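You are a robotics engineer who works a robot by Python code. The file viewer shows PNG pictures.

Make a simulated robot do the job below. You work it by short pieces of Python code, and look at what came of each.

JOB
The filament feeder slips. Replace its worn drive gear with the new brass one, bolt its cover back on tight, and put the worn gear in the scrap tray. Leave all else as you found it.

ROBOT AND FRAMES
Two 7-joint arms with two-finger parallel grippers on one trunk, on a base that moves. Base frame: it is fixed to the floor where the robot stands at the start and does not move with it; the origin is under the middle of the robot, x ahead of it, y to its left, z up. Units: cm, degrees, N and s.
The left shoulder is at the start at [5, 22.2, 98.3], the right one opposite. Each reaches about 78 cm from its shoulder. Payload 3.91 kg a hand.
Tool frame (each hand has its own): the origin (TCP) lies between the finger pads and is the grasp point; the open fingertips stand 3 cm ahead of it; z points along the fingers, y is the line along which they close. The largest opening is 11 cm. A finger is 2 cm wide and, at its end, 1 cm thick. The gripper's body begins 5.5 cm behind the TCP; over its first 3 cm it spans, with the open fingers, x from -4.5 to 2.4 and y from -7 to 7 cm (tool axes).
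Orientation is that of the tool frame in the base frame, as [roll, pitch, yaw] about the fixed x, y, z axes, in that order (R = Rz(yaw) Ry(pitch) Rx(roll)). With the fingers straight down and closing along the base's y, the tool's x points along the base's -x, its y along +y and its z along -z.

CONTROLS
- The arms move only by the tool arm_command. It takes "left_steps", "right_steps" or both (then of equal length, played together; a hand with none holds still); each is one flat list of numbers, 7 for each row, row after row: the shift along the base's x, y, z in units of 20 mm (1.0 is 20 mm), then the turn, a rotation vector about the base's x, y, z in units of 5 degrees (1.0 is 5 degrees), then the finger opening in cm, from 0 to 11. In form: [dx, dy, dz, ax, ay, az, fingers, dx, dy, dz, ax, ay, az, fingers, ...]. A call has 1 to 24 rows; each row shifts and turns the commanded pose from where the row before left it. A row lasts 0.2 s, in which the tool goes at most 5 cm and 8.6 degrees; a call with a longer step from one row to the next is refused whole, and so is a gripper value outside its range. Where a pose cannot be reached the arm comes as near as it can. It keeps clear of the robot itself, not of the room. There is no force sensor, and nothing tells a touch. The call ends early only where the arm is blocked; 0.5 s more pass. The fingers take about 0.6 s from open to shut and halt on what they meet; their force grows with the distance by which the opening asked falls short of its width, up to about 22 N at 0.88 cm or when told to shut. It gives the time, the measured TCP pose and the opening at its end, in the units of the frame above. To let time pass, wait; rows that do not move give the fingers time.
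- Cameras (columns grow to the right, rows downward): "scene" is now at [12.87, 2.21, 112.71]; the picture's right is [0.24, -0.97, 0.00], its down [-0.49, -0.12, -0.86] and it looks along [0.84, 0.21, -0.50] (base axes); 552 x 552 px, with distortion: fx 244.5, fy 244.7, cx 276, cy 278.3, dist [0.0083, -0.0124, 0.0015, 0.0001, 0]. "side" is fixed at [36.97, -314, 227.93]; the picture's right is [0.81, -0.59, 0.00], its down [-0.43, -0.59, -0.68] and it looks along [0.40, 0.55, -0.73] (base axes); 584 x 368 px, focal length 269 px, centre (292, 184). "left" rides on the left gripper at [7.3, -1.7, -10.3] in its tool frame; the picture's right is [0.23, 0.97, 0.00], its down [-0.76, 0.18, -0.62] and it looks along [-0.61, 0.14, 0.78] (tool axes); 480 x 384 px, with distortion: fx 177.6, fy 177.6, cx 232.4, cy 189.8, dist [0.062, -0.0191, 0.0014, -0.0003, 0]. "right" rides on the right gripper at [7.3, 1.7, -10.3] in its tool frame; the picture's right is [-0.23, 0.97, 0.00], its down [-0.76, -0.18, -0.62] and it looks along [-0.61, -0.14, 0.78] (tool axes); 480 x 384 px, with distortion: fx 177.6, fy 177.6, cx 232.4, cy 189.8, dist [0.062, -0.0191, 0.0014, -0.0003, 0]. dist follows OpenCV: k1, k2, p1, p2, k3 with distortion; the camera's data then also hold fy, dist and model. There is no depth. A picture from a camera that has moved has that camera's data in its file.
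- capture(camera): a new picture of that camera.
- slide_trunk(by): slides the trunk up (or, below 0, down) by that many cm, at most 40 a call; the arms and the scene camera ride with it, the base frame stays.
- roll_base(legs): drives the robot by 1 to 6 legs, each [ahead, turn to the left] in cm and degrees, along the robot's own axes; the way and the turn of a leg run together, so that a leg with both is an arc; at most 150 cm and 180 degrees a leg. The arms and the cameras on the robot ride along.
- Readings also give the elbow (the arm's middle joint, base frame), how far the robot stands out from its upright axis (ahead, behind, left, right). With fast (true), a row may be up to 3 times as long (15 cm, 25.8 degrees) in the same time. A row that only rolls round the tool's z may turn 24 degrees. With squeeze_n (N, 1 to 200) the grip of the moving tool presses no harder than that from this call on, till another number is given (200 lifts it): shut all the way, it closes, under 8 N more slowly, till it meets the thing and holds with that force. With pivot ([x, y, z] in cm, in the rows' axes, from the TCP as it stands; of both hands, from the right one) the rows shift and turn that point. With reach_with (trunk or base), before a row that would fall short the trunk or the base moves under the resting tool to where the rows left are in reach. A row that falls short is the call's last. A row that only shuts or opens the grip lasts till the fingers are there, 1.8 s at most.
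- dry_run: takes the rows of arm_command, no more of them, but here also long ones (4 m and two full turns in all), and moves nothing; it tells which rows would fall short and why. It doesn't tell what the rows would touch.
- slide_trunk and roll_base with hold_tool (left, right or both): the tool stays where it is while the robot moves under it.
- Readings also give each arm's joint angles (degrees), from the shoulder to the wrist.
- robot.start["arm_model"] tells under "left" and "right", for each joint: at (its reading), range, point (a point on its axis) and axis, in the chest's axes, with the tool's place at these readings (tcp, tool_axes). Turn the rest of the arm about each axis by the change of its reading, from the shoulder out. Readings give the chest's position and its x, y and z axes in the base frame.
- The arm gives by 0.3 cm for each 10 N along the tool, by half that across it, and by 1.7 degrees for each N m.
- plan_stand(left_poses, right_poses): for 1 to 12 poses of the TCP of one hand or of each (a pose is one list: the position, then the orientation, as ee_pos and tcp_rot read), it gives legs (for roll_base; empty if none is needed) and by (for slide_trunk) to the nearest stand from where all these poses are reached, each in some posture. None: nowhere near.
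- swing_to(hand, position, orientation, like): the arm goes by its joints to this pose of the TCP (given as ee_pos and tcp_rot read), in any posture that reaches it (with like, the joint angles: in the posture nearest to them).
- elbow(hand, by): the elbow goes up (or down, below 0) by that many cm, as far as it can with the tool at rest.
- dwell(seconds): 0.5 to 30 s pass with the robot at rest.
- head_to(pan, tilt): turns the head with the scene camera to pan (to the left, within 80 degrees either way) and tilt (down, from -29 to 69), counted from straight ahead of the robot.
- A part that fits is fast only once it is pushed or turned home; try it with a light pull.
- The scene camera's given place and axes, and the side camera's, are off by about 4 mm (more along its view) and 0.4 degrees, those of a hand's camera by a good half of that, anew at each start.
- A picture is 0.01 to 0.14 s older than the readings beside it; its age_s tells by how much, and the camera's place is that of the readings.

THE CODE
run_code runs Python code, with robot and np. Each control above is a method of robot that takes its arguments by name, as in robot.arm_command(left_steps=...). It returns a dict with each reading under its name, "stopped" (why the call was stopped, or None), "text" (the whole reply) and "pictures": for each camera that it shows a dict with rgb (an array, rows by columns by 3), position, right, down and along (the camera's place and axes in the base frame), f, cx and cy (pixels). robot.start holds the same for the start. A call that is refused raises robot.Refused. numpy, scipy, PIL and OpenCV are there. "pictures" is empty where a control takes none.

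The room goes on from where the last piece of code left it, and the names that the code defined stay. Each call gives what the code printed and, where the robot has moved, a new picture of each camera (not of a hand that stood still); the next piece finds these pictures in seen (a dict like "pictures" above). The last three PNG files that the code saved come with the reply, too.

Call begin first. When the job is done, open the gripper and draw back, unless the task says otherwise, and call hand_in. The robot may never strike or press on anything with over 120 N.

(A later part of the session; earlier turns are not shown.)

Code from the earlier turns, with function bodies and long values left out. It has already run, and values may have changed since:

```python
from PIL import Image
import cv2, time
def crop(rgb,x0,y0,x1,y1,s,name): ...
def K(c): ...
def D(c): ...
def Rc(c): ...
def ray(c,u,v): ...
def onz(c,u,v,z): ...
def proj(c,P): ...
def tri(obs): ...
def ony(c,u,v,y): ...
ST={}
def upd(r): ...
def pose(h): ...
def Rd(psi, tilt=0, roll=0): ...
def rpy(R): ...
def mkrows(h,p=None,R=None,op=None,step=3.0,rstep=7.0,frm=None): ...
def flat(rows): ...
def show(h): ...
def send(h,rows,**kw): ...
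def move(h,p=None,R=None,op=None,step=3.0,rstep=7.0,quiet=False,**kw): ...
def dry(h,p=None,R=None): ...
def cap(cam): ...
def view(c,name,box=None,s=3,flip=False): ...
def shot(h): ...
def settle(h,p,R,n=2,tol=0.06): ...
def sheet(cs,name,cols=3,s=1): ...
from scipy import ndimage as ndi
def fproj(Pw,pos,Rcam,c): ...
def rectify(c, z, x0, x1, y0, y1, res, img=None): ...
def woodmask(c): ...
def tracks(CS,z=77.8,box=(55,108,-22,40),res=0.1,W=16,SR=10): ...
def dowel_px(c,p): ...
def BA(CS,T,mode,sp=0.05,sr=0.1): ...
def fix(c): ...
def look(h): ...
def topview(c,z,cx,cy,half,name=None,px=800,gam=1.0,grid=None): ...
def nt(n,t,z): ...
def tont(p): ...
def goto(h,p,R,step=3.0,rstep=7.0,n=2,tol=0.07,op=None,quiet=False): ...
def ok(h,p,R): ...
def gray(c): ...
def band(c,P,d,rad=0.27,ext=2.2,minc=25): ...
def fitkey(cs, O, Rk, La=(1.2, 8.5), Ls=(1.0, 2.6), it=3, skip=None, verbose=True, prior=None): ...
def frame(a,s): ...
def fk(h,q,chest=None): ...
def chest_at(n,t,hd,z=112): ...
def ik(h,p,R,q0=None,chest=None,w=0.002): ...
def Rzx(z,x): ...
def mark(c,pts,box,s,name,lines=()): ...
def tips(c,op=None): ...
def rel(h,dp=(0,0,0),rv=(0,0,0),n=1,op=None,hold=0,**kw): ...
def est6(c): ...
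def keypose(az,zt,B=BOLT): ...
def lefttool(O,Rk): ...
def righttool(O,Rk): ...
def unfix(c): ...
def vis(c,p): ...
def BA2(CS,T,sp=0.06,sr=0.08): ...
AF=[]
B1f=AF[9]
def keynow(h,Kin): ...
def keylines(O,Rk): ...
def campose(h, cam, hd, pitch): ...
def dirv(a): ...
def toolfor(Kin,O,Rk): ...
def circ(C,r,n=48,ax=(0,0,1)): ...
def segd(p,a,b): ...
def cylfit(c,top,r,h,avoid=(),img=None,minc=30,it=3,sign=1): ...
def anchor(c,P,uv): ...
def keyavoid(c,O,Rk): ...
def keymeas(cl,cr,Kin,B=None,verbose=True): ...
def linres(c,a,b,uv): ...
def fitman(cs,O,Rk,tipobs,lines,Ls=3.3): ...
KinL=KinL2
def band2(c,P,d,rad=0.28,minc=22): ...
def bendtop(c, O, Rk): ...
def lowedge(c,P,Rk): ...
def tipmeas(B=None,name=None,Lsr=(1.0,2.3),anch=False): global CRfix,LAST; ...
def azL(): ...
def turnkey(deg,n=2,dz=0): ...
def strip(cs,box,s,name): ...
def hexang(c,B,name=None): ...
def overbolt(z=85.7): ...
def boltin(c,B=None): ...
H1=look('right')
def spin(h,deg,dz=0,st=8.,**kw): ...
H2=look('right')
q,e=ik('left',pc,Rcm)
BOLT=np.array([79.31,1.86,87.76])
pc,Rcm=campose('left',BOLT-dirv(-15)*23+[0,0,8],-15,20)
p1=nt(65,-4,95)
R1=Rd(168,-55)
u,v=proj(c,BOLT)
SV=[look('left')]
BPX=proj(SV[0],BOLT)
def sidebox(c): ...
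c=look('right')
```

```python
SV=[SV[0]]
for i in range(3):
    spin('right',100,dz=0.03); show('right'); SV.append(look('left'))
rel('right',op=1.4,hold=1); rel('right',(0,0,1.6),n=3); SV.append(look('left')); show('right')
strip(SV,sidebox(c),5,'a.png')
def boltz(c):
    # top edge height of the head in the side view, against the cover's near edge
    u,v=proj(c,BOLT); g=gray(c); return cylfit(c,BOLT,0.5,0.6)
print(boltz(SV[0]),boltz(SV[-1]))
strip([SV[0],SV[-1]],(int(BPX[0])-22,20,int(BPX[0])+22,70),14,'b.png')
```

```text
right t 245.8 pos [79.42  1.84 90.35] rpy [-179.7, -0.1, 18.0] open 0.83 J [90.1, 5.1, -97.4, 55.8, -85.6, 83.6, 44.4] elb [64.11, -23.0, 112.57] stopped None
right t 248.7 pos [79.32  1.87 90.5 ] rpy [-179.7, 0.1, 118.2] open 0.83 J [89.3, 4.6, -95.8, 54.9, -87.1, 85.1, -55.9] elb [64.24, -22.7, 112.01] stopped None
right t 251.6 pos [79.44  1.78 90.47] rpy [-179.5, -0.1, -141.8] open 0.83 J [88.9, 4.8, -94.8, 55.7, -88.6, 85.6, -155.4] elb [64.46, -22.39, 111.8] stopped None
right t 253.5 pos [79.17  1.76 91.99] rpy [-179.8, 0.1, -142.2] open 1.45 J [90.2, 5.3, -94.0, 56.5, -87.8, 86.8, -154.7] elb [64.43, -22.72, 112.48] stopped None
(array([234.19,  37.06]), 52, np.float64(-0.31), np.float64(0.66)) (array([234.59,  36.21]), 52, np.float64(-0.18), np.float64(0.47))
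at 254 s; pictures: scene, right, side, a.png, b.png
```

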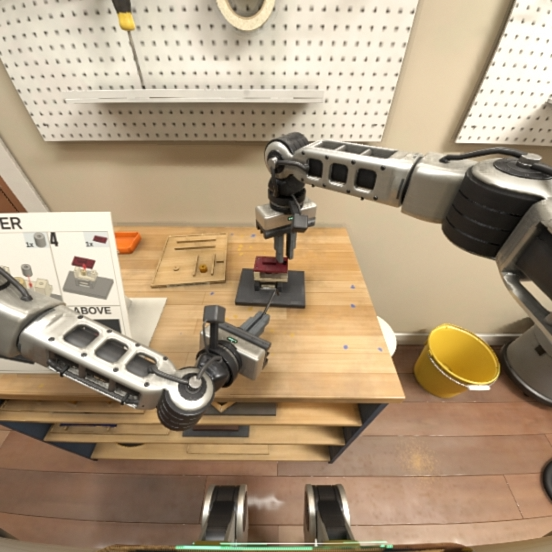

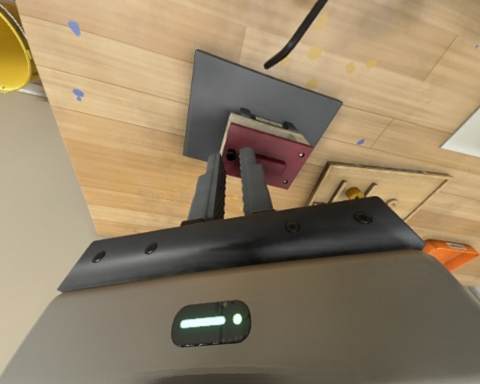

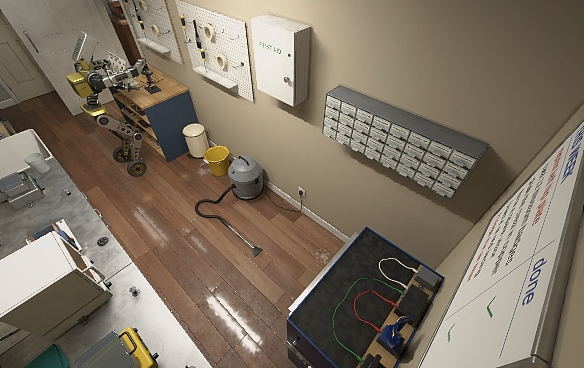

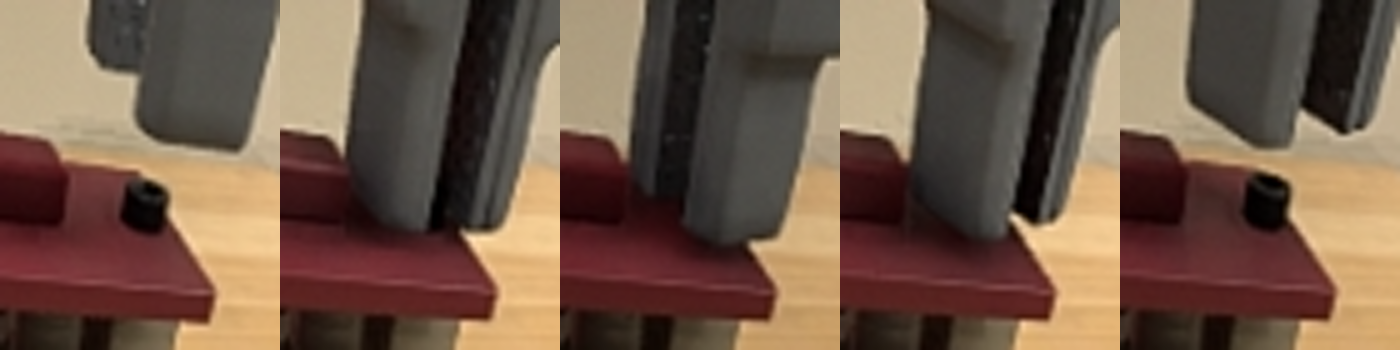

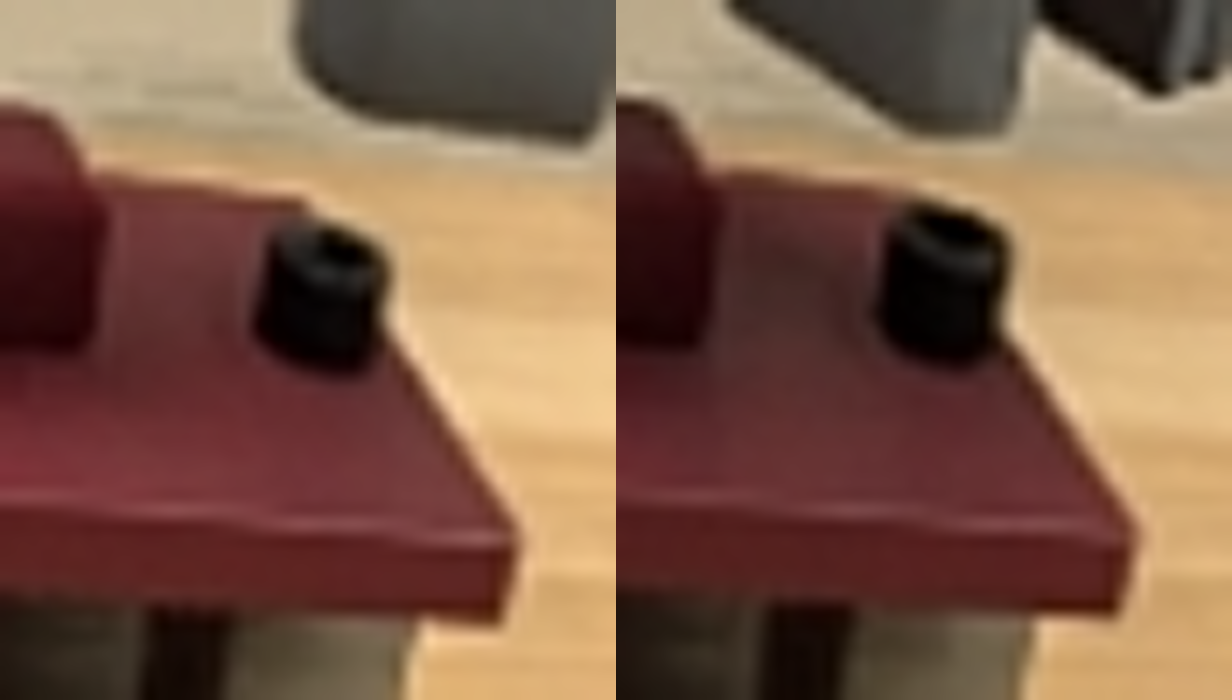

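```python
def edge1(c,p,d,L=4,ch=0,sign=1,wd=1):
    d=np.array(d,float); d/=np.linalg.norm(d); e=np.array([-d[1],d[0]]); s=np.arange(-L,L,.05); g=c['rgb'][...,ch].astype(float)
    pr=np.mean([ndi.map_coordinates(g,(np.array(p)+k*e+s[:,None]*d)[:,::-1].T,order=3,prefilter=False) for k in np.arange(-wd,wd+.1,1)],0)
    return s[np.argmax(sign*np.gradient(pr))]
SREF=SV[0]
def shiftside(c,ref=None,box=(150,55,260,150)):
    ref=SREF if ref is None else ref
    f=lambda k:cv2.cvtColor(k['rgb'],cv2.COLOR_RGB2GRAY).astype(np.float32)[box[1]:box[3],box[0]:box[2]]
    W=np.eye(2,3,dtype=np.float32); _,W=cv2.findTransformECC(f(ref),f(c),W,cv2.MOTION_TRANSLATION,(3,50,1e-5),None,3); return W[:,2]
def bolth(c,h0):
    sh=shiftside(c); o=np.array(SREF['position']); vd=BOLT-o; vd[2]=0; vd/=np.linalg.norm(vd)
    a=proj(SREF,BOLT+vd*.47+[0,0,h0])+sh; d=proj(SREF,BOLT+vd*.47+[0,0,h0+.1])+sh-a
    return round(h0+edge1(c,a,d,3.0)/np.linalg.norm(d)*.1,3),sh.round(1)
print(bolth(SV[0],0),bolth(SV[-1],0.1))
HB=0.09; TURN=333
def stroke(deg=300,pull=0):
    global HB,TURN
    psi0=-262 if deg>0 else 38
    R=pose('right')[1]; cur=np.degrees(np.arctan2(-R[1,0],-R[0,0])); j7=ST['right_joint angles'][6]
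    want=145 if deg>0 else -155
    d=j7-want; d+=((psi0-cur-d)+180)%360-180
    if abs(d)>1: spin('right',d)
    B=BOLT+[0,0,HB]
    goto('right',B+[0,0,3.8],Rd(psi0),n=0,op=1.6,quiet=True)
    c=look('right'); p,tl,ff=boltin(c,B); off=p-c['tp']; 
    if np.hypot(*off[:2])>0.35: print('off?',off); off[:2]=0
    rel('right',[off[0],off[1],B[2]+2.5-c['tp'][2]],n=3)
    rel('right',op=0,hold=1); o1=ST['right_opening']; p1=pose('right')[0]
    spin('right',deg,dz=deg/3600); o2=ST['right_opening']; p2=pose('right')[0]; r2=ST['right_tcp_rot']; TURN+=deg
    if pull: rel('right',(0,0,pull)); print('pull',pose('right')[0]-p2); cp=look('left')
    rel('right',op=1.4,hold=1); rel('right',(0,0,1.6),n=3); c=look('left'); h,sh=bolth(c,HB+deg/3600)
    print('turn',TURN,'off',off[:2],'open',o1,o2,p1,p2,r2,'h',h,sh); HB=h-H0; return c
H0=0.0
SV=[stroke() for i in range(3)]
strip(SV,(int(BPX[0])-22,10,int(BPX[0])+22,70),10,'b.png')
```

```text
(np.float64(-0.024), array([-0.,  0.], dtype=float32)) (np.float64(0.056), array([ 0.1, -0.2], dtype=float32))
turn 633 off [ 0.  -0.1] open 0.87 0.87 [79.37  1.96 90.33] [79.45  1.88 90.36] [-179.9, -0.3, -141.9] h 0.146 [ 0.1 -0.1]
turn 933 off [-0.05 -0.03] open 0.84 0.84 [79.36  1.81 90.35] [79.38  1.9  90.52] [179.9, -0.3, -141.8] h 0.237 [ 0.1 -0.2]
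turn 1233 off [-0.1  -0.14] open 0.86 0.86 [79.43  1.8  90.53] [79.34  1.78 90.59] [179.9, 0.1, -141.8] h 0.316 [ 0.  -0.2]
at 317 s; pictures: scene, right, side, b.png
```

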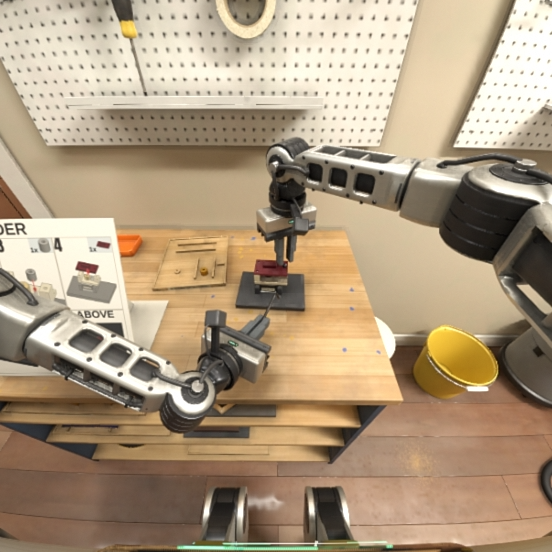

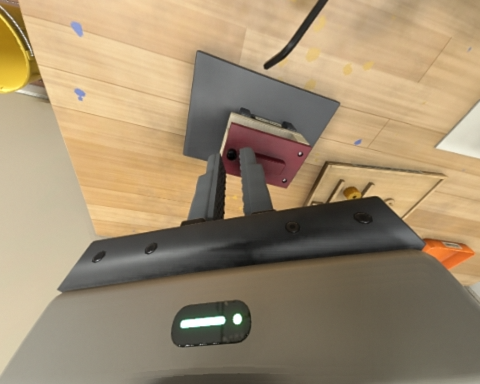

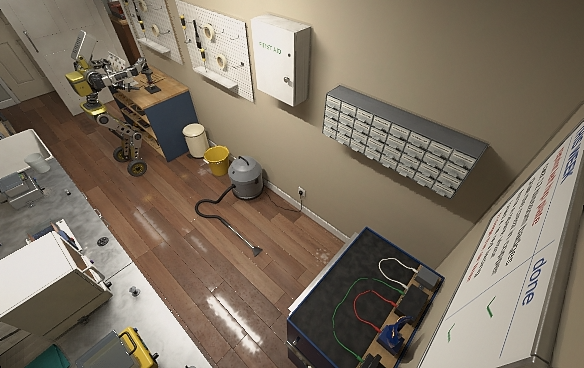

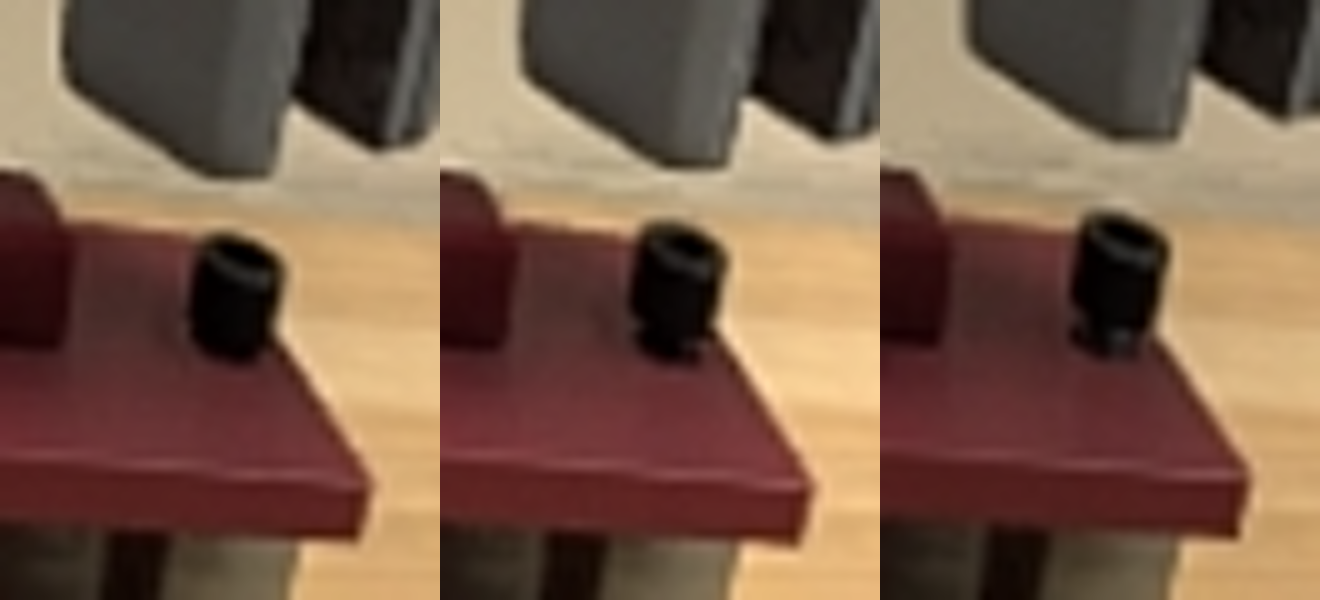

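```python
H0=-0.024; HB=0.34; SV=[]
for i in range(3):
    h=HB; SV.append(stroke())
    if abs(HB-h-0.083)>0.035: break
strip(SV,(int(BPX[0])-22,10,int(BPX[0])+22,70),10,'b.png')
```

```text
turn 1533 off [ 0.04 -0.15] open 0.88 0.89 [79.43  1.98 90.48] [79.43  1.84 90.6 ] [-180.0, -0.3, -142.1] h 0.392 [ 0.  -0.1]
turn 1833 off [ 0.07 -0.  ] open 0.85 0.85 [79.4   1.93 90.72] [79.3   1.81 90.82] [179.9, 0.2, -141.6] h 0.472 [ 0.1 -0.1]
turn 2133 off [-0.05  0.01] open 0.9 0.9 [79.31  1.85 90.69] [79.35  1.72 90.66] [-179.9, -0.3, -142.0] h 0.469 [ 0.1 -0.1]
at 380 s; pictures: scene, side, b.png
```

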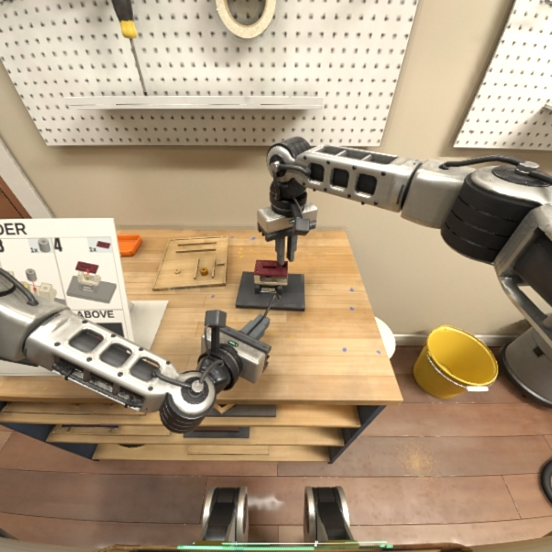

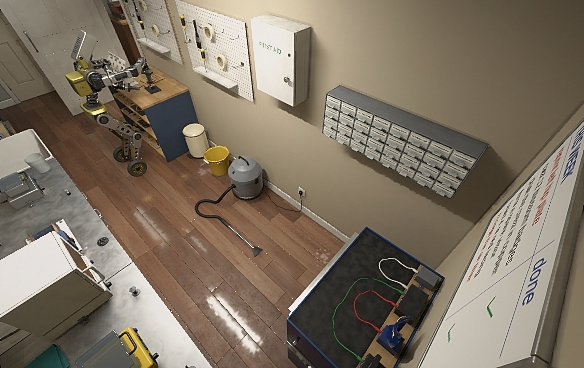

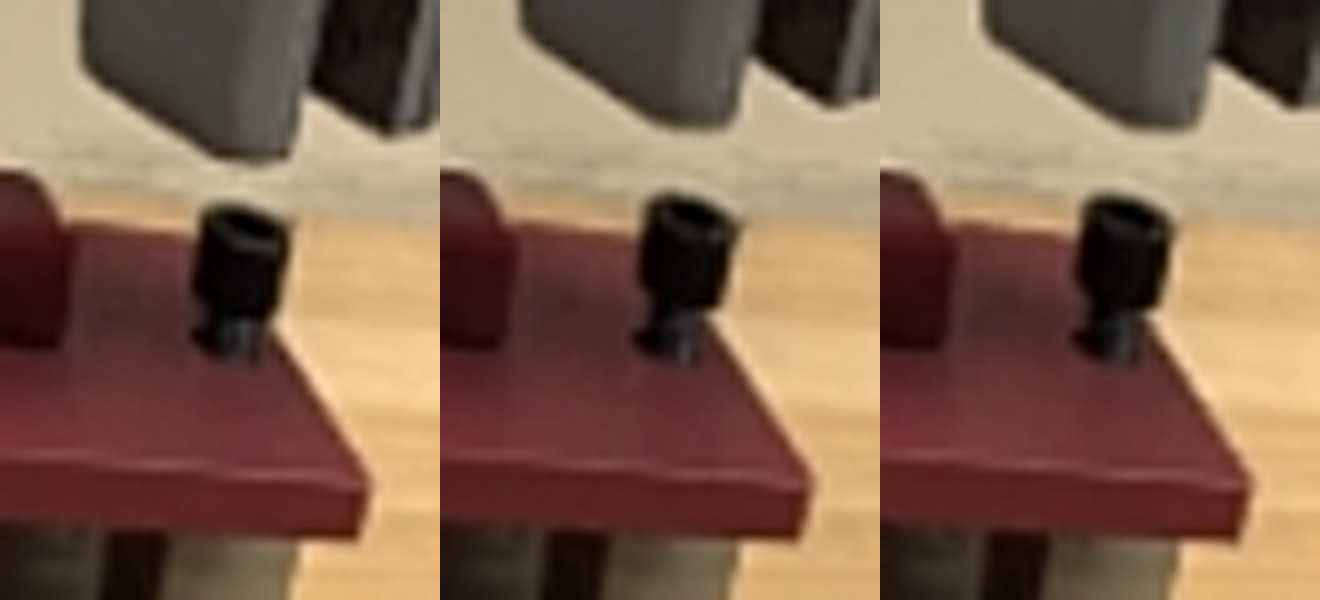

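```python
spin('right',-30)
B=BOLT+[0,0,HB]
c=look('right'); p,tl,ff=boltin(c,B); off=p-c['tp']; print(off)
rel('right',[off[0],off[1],B[2]+2.55-c['tp'][2]],n=3)
rel('right',op=0,hold=1); a=look('left'); p2=pose('right')[0]
rel('right',(0,0,0.3),n=2); b=look('left'); print(pose('right')[0]-p2,ST['right_opening'])
strip([a,b],(int(BPX[0])-32,10,int(BPX[0])+22,80),10,'b.png')
```

```text
[ 0.05  0.01 -4.11]
[0.01 0.01 0.  ] 0.87
at 384 s; pictures: scene, right, side, b.png
```

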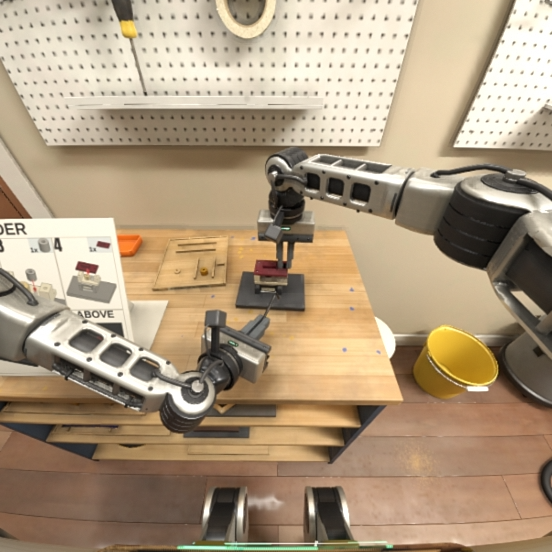

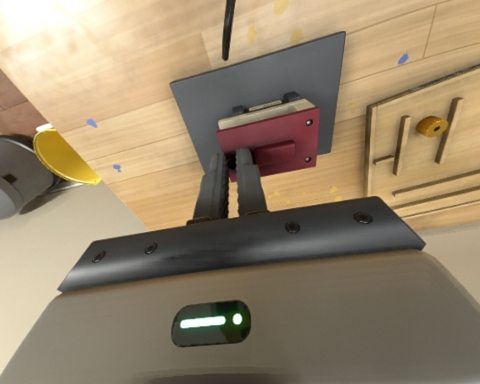

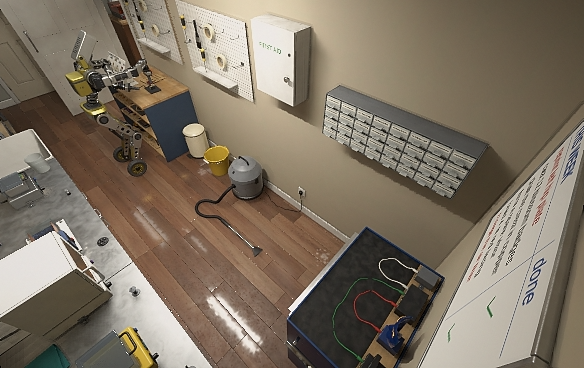

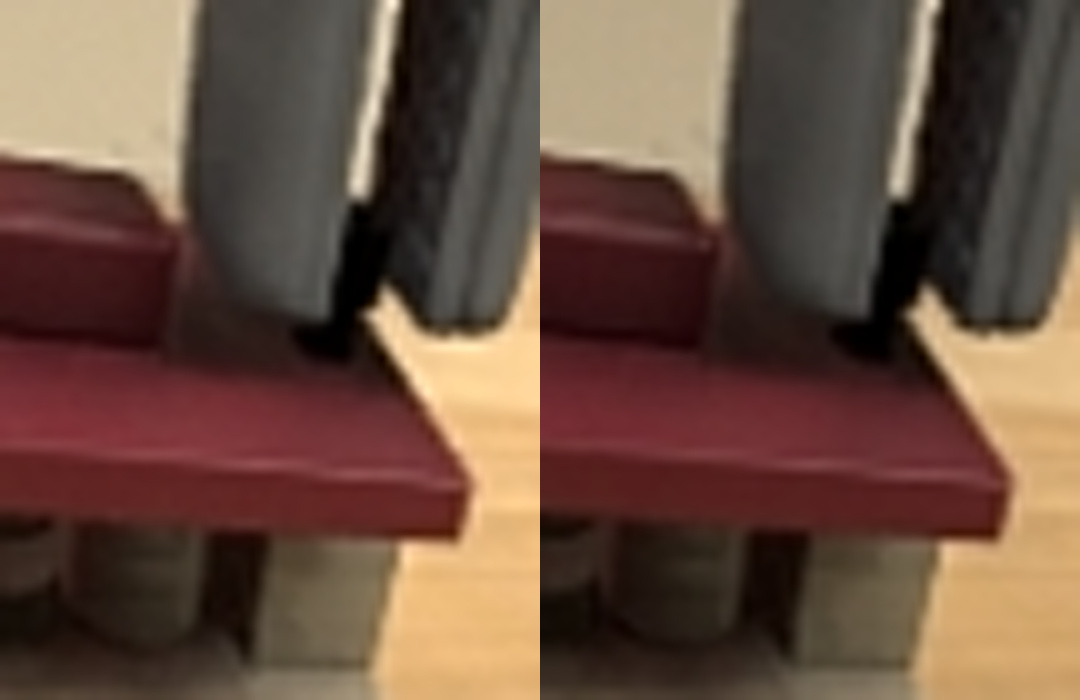

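```python
upd(robot.dwell(seconds=0.7)); print(pose('right')[0]-p2)
spin('right',32,st=4); print(pose('right')[0]-p2,ST['right_opening']); show('right'); c=look('left')
strip([b,c],(int(BPX[0])-32,10,int(BPX[0])+22,80),10,'b.png')
```

```text
[ 0.1  -0.06  0.28]
[-0.07 -0.01  0.36] 0.87
right t 386.2 pos [79.2   1.8  91.08] rpy [-179.8, -0.2, -140.0] open 0.87 J [87.6, 5.0, -93.2, 55.8, -90.2, 86.0, -157.2] elb [64.36, -22.79, 112.24] stopped None
at 386 s; pictures: scene, right, side, b.png
```

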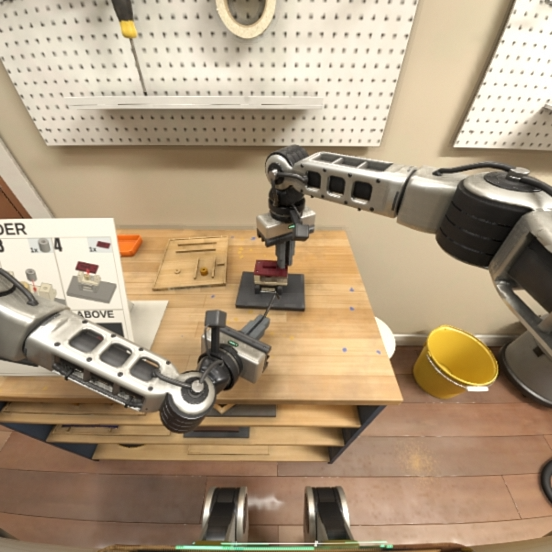

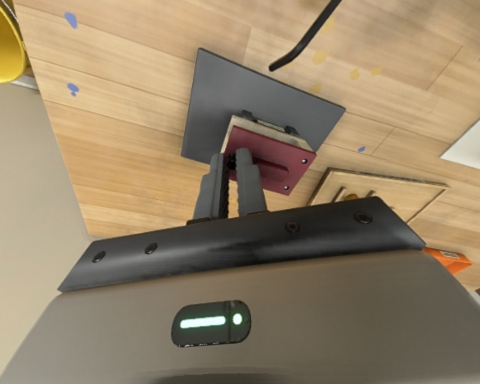

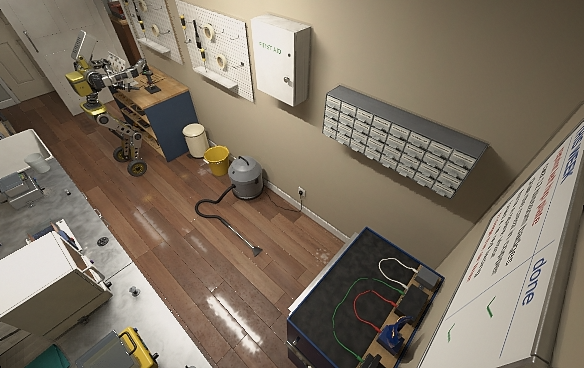

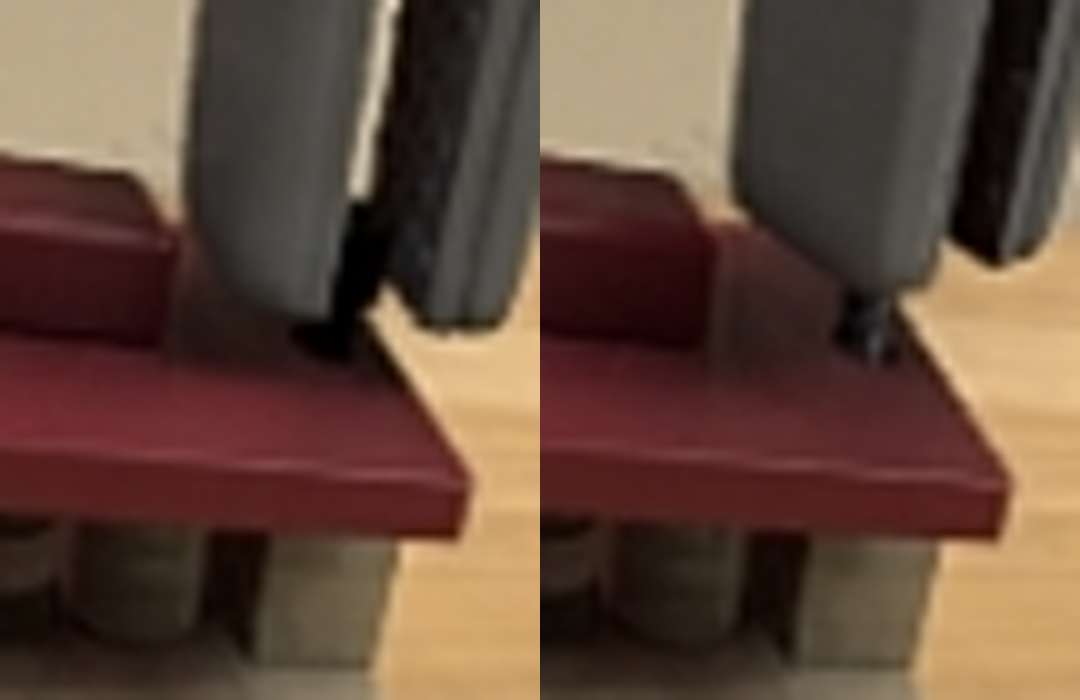

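```python
rel('right',(0,0,-0.28),n=2,hold=3); print(pose('right')[0]-p2)
rel('right',op=1.5,hold=2); rel('right',(0,0,2.5),n=4,hold=1); c=look('left'); print(bolth(c,0.47))
view(c,'b.png',(150,10,260,100),10)
# grip bar corners from earlier views
ims=[topview(k,88.05,78.85,5.4,2.6,px=480) for k in (B1f,AF[4],AF[6],AF[8],AF[17],AF[20])]
Image.fromarray(np.vstack([np.hstack(ims[:3]),np.hstack(ims[3:])])).save('a.png')
```

```text
[-0.01  0.01  0.1 ]
(np.float64(0.466), array([ 0.1, -0.1], dtype=float32))
at 389 s; pictures: scene, right, side, b.png, a.png
```

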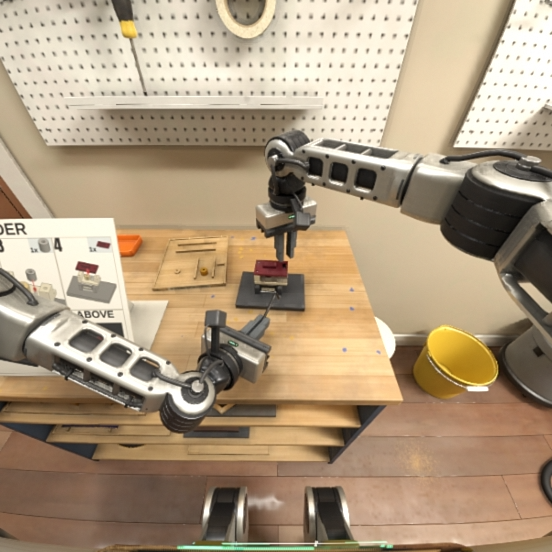

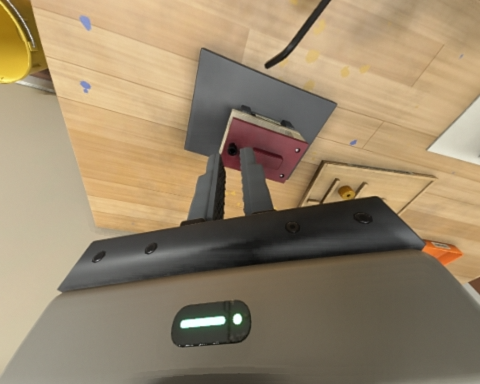

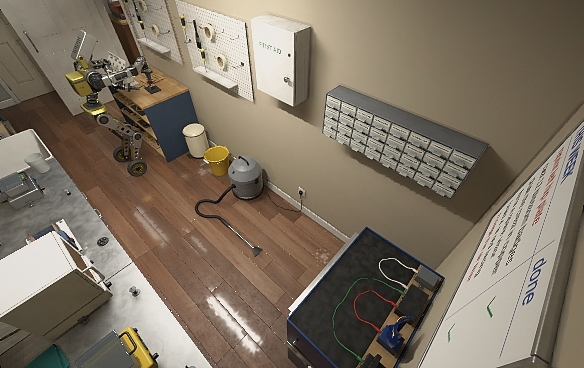

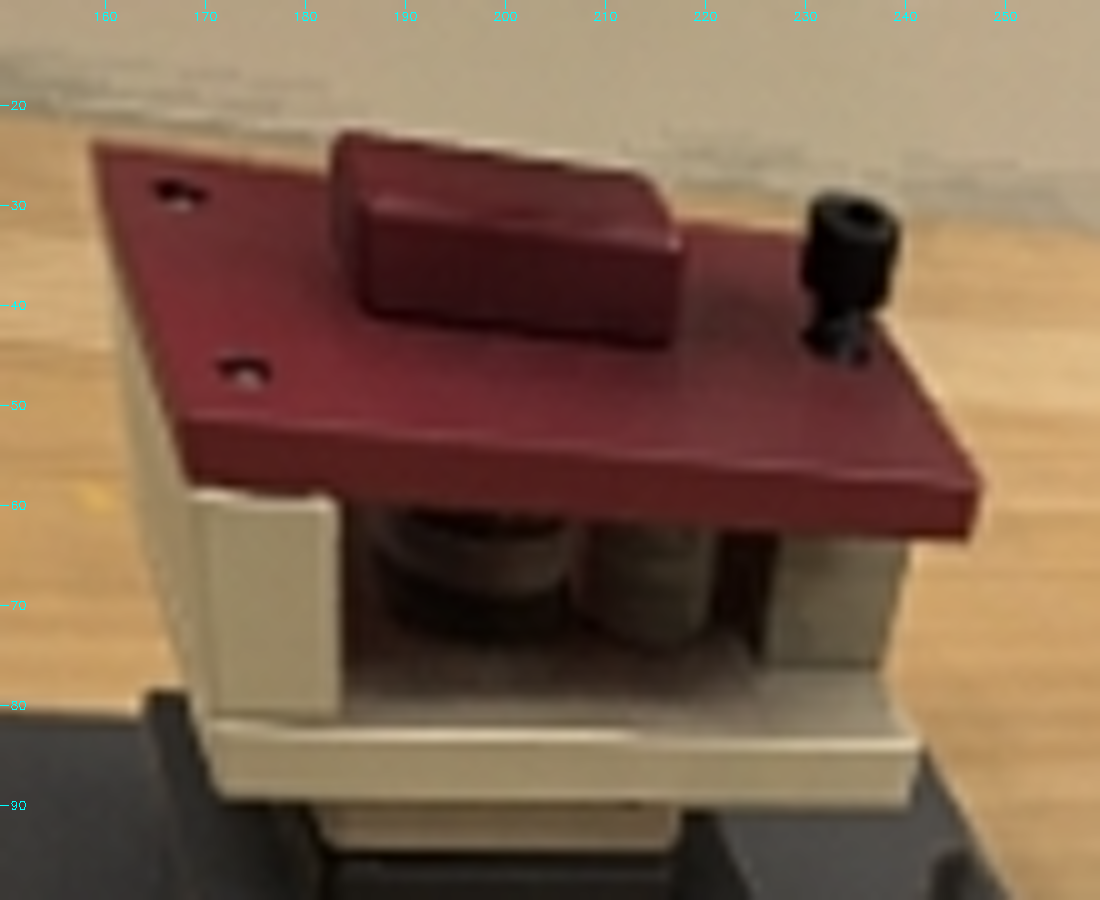

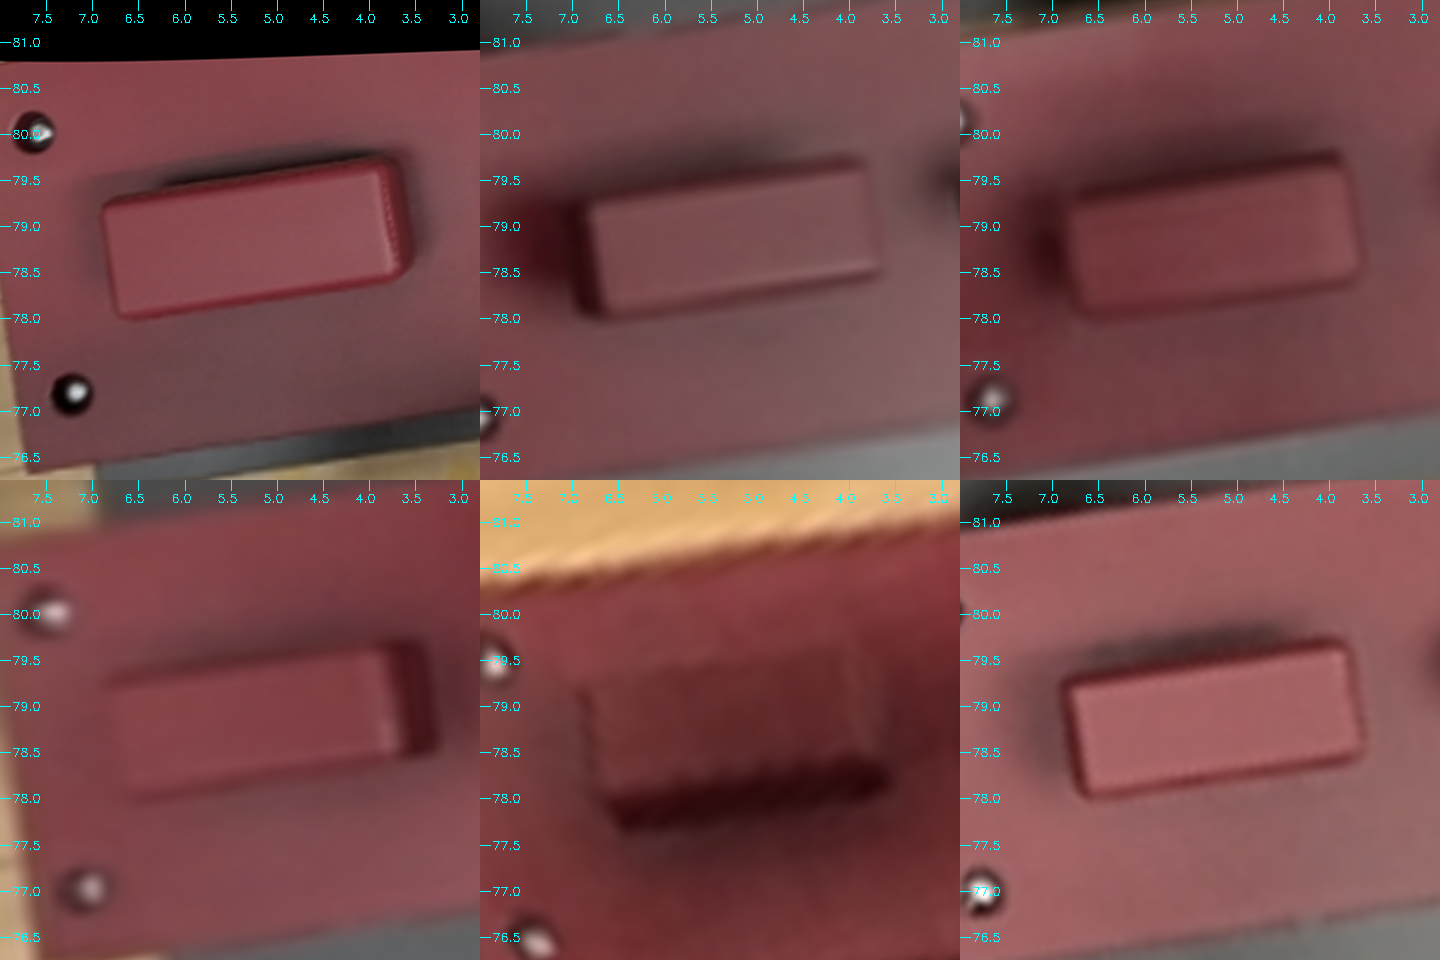

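```python
BAR=np.array([78.83,5.25,88.07]); PSI=-81.8
spin('right',PSI-40)
goto('right',[BAR[0],BAR[1],92.2],Rd(PSI),n=1,op=2.6)
goto('right',[BAR[0],BAR[1],90.32],Rd(PSI),n=1,step=0.7,tol=0.12); rel('right',hold=2)
CV0=look('right'); a=look('left')
rel('right',op=0,hold=3); show('right'); CV1=look('right'); COVP=pose('right'); b=look('left')
rel('right',(0,0,0.3),n=2,hold=4); show('right'); c=look('left'); CV2=look('right')
strip([a,b,c],(150,10,260,100),4,'a.png'); strip([CV0,CV1,CV2],(170,90,290,210),4,'b.png')
```

```text
right t 394.3 pos [78.65  5.21 92.25] rpy [179.8, 0.3, 98.4] open 2.61 J [88.5, -2.2, -92.8, 47.9, -89.5, 87.0, -36.4] elb [63.61, -19.27, 112.73] stopped None
   nt [ 78.11 -10.57  92.25] elbow nt [ 58.49 -31.56 112.73] err [-0.18 -0.04  0.05]
right t 395.8 pos [78.86  5.25 90.33] rpy [179.8, 0.2, 98.0] open 2.61 J [86.7, -2.6, -93.6, 46.8, -90.3, 85.2, -36.4] elb [63.05, -18.72, 111.77] stopped None
   nt [ 78.32 -10.58  90.33] elbow nt [ 58.05 -30.91 111.77] err [0.03 0.   0.01]
right t 397.7 pos [78.86  5.23 90.31] rpy [179.8, 0.2, 98.0] open 1.32 J [86.7, -2.6, -93.6, 46.8, -90.3, 85.2, -36.4] elb [63.05, -18.72, 111.77] stopped None
right t 399.0 pos [78.87  5.32 90.51] rpy [179.9, 0.4, 98.0] open 1.32 J [86.9, -2.7, -93.6, 46.7, -90.3, 85.5, -36.5] elb [63.39, -18.78, 111.92] stopped None
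at 399 s; pictures: scene, right, side, a.png, b.png
```

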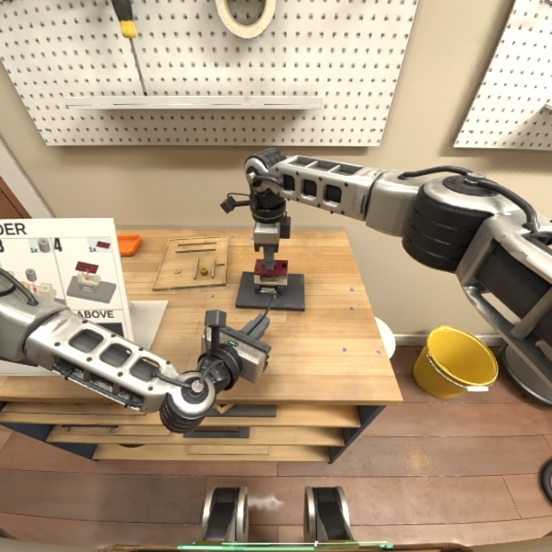

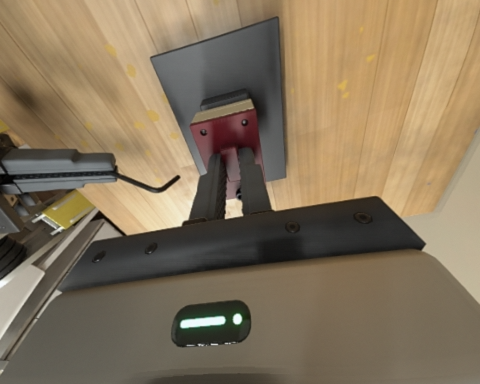

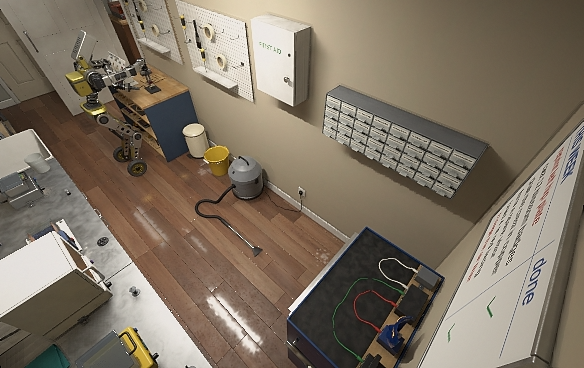

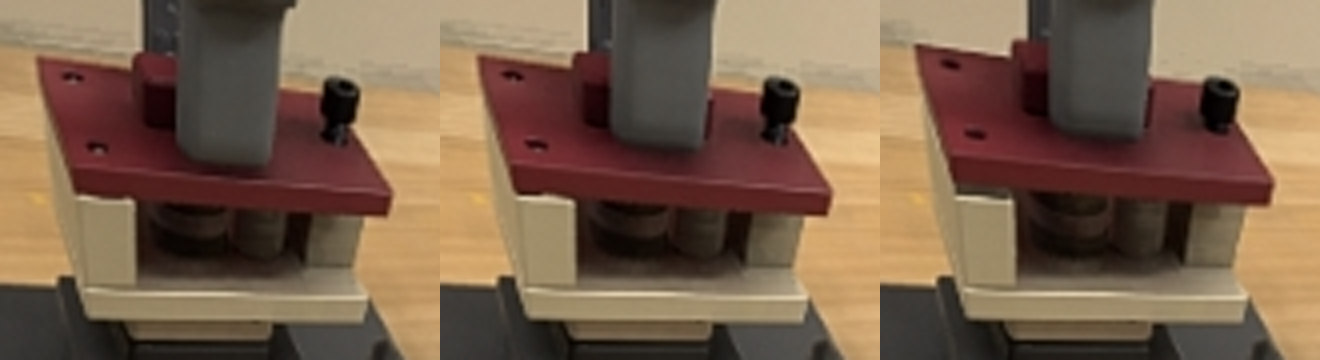

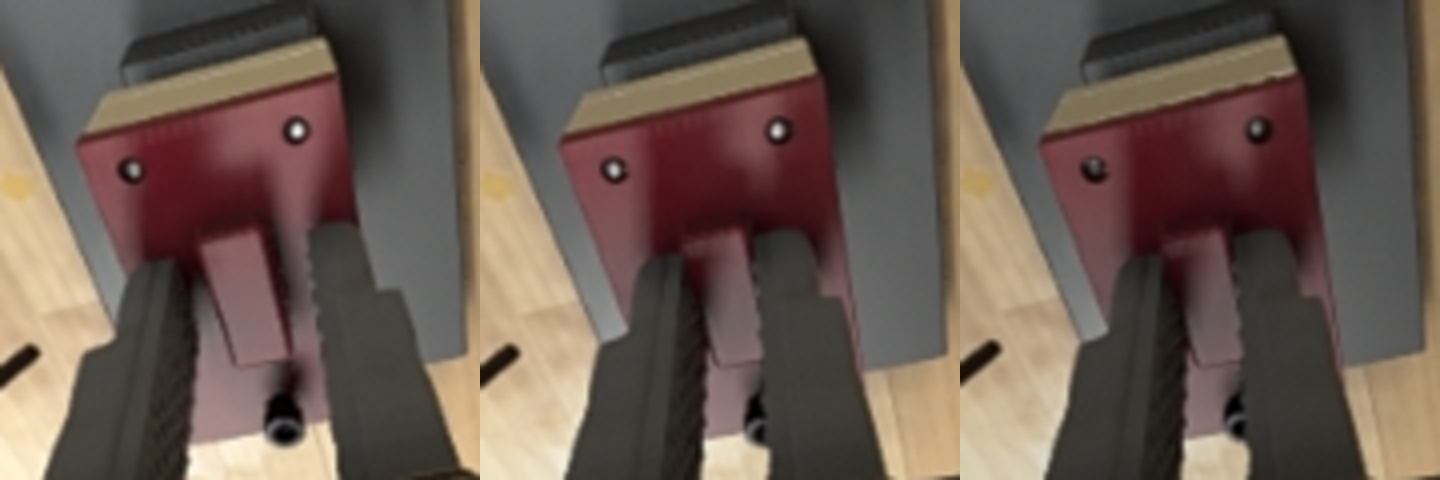

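```python
SV=[]
for dz in(0.3,0.3,1.0):
    rel('right',(0,0,dz),n=3,hold=3); show('right'); SV.append(look('left'))
CV3=look('right')
strip(SV,(150,0,260,100),4,'a.png'); strip([CV2,CV3],(170,90,290,210),6,'b.png')
```

```text
right t 400.3 pos [78.67  5.39 90.96] rpy [179.8, 0.3, 97.9] open 1.32 J [87.3, -2.8, -93.4, 46.6, -90.0, 85.9, -36.4] elb [63.2, -18.61, 112.09] stopped None
right t 401.6 pos [78.7   5.41 91.32] rpy [179.8, 0.2, 97.9] open 1.32 J [87.6, -2.8, -93.2, 46.8, -89.9, 86.1, -36.3] elb [63.59, -18.81, 111.99] stopped None
right t 402.9 pos [78.75  5.53 92.33] rpy [179.8, 0.2, 97.9] open 1.32 J [88.6, -2.9, -92.8, 46.7, -89.5, 87.1, -36.3] elb [63.51, -18.54, 112.75] stopped None
at 403 s; pictures: scene, right, side, a.png, b.png
```

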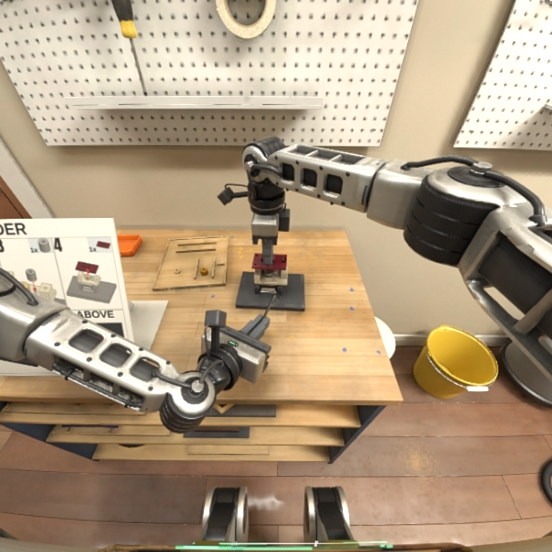

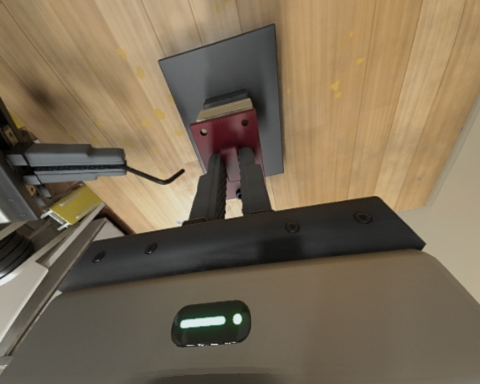

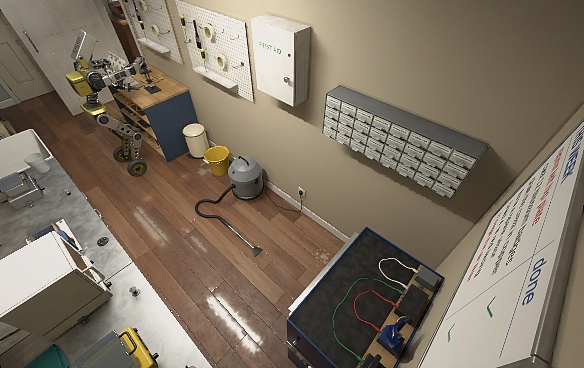

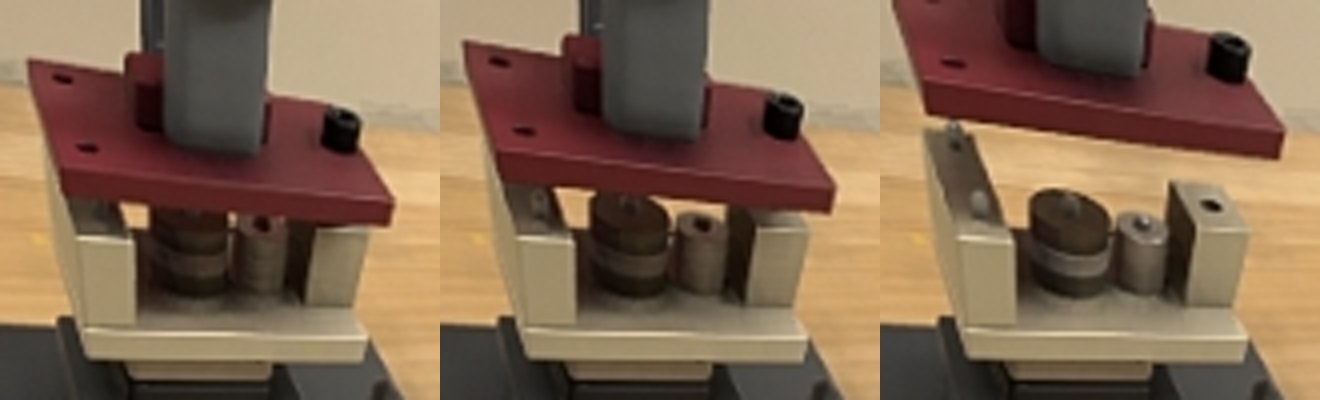

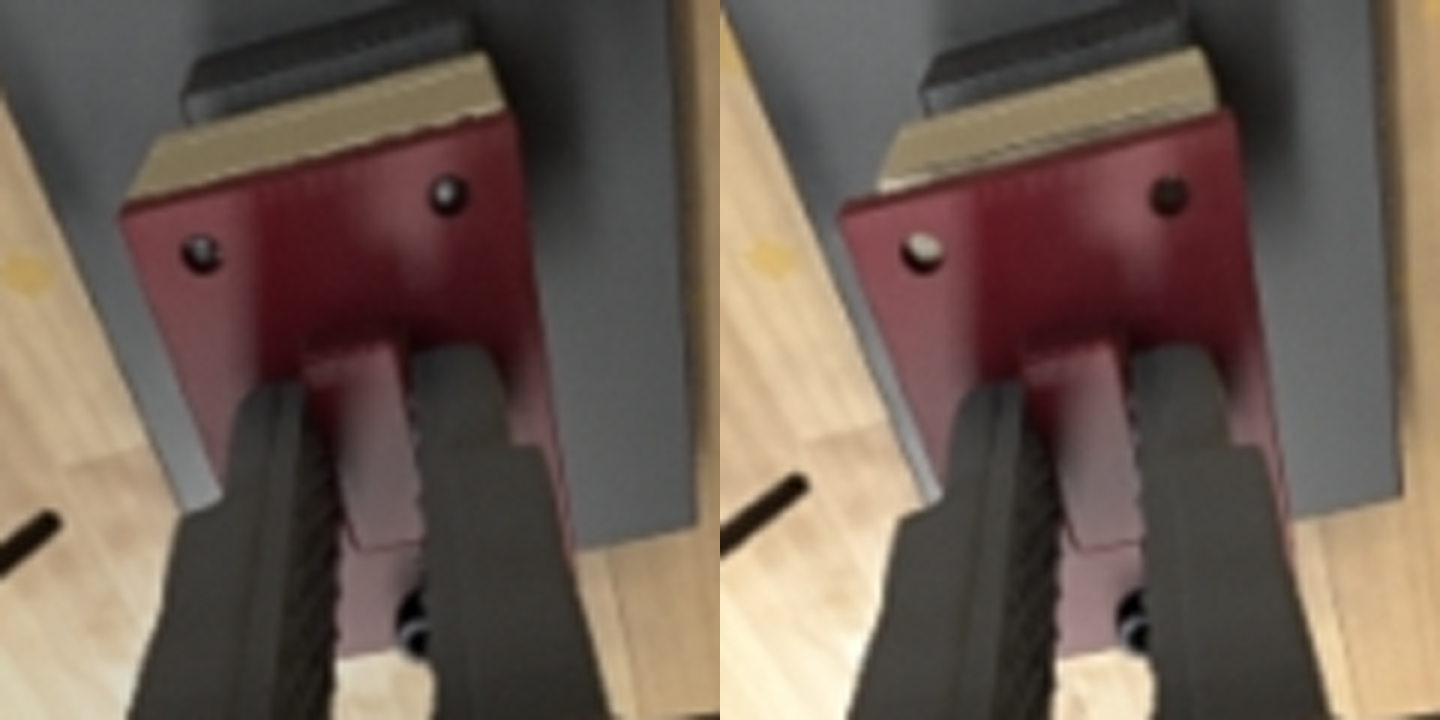

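```python
rel('right',(0,0,1.5),n=2)
PARK=nt(68,-27,0)
goto('right',PARK+[0,0,93.5],Rd(PSI),n=0,step=1.5)
goto('right',PARK+[0,0,82.6],Rd(PSI),n=1,step=1.2); SV=[look('left')]
for z in(82.1,81.85,81.7):
    rel('right',(0,0,z-pose('right')[0][2]),n=2,hold=3); show('right'); SV.append(look('left'))
u,v=proj(SV[0],PARK+[0,0,79]); print(u,v)
strip(SV,(int(u)-35,int(v)-45,int(u)+35,int(v)+35),5,'a.png')
```

```text
right t 407.1 pos [ 71.92 -12.92  93.42] rpy [-179.8, 0.1, 98.5] open 1.32 J [89.9, 39.2, -91.1, 101.9, -90.3, 89.0, -23.8] elb [62.5, -40.05, 113.2] stopped None
   nt [ 67.9  -27.    93.42] elbow nt [ 53.26 -51.71 113.2 ] err [-0.1  -0.02 -0.08]
right t 410.0 pos [ 72.13 -12.99  82.56] rpy [179.8, 0.2, 98.3] open 1.32 J [78.5, 37.4, -95.7, 97.5, -101.1, 78.8, -24.8] elb [62.32, -39.49, 107.52] stopped None
   nt [ 68.09 -27.11  82.56] elbow nt [ 53.2  -51.12 107.52] err [ 0.11 -0.09 -0.04]
right t 411.1 pos [ 72.34 -12.95  82.12] rpy [179.8, 0.2, 98.4] open 1.32 J [78.0, 37.3, -95.9, 97.1, -101.6, 78.3, -24.9] elb [62.42, -39.63, 107.33] stopped None
right t 412.2 pos [ 72.25 -12.96  81.77] rpy [179.8, 0.2, 98.4] open 1.32 J [77.7, 37.2, -96.0, 96.9, -101.8, 78.0, -24.9] elb [62.19, -39.23, 107.14] stopped None
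right t 413.3 pos [ 72.18 -12.99  81.68] rpy [179.8, 0.2, 98.4] open 1.32 J [77.6, 37.1, -96.1, 96.8, -101.9, 78.0, -24.9] elb [62.19, -39.23, 107.14] stopped None
325.7077915626852 151.34413532478578
at 413 s; pictures: scene, right, side, a.png
```

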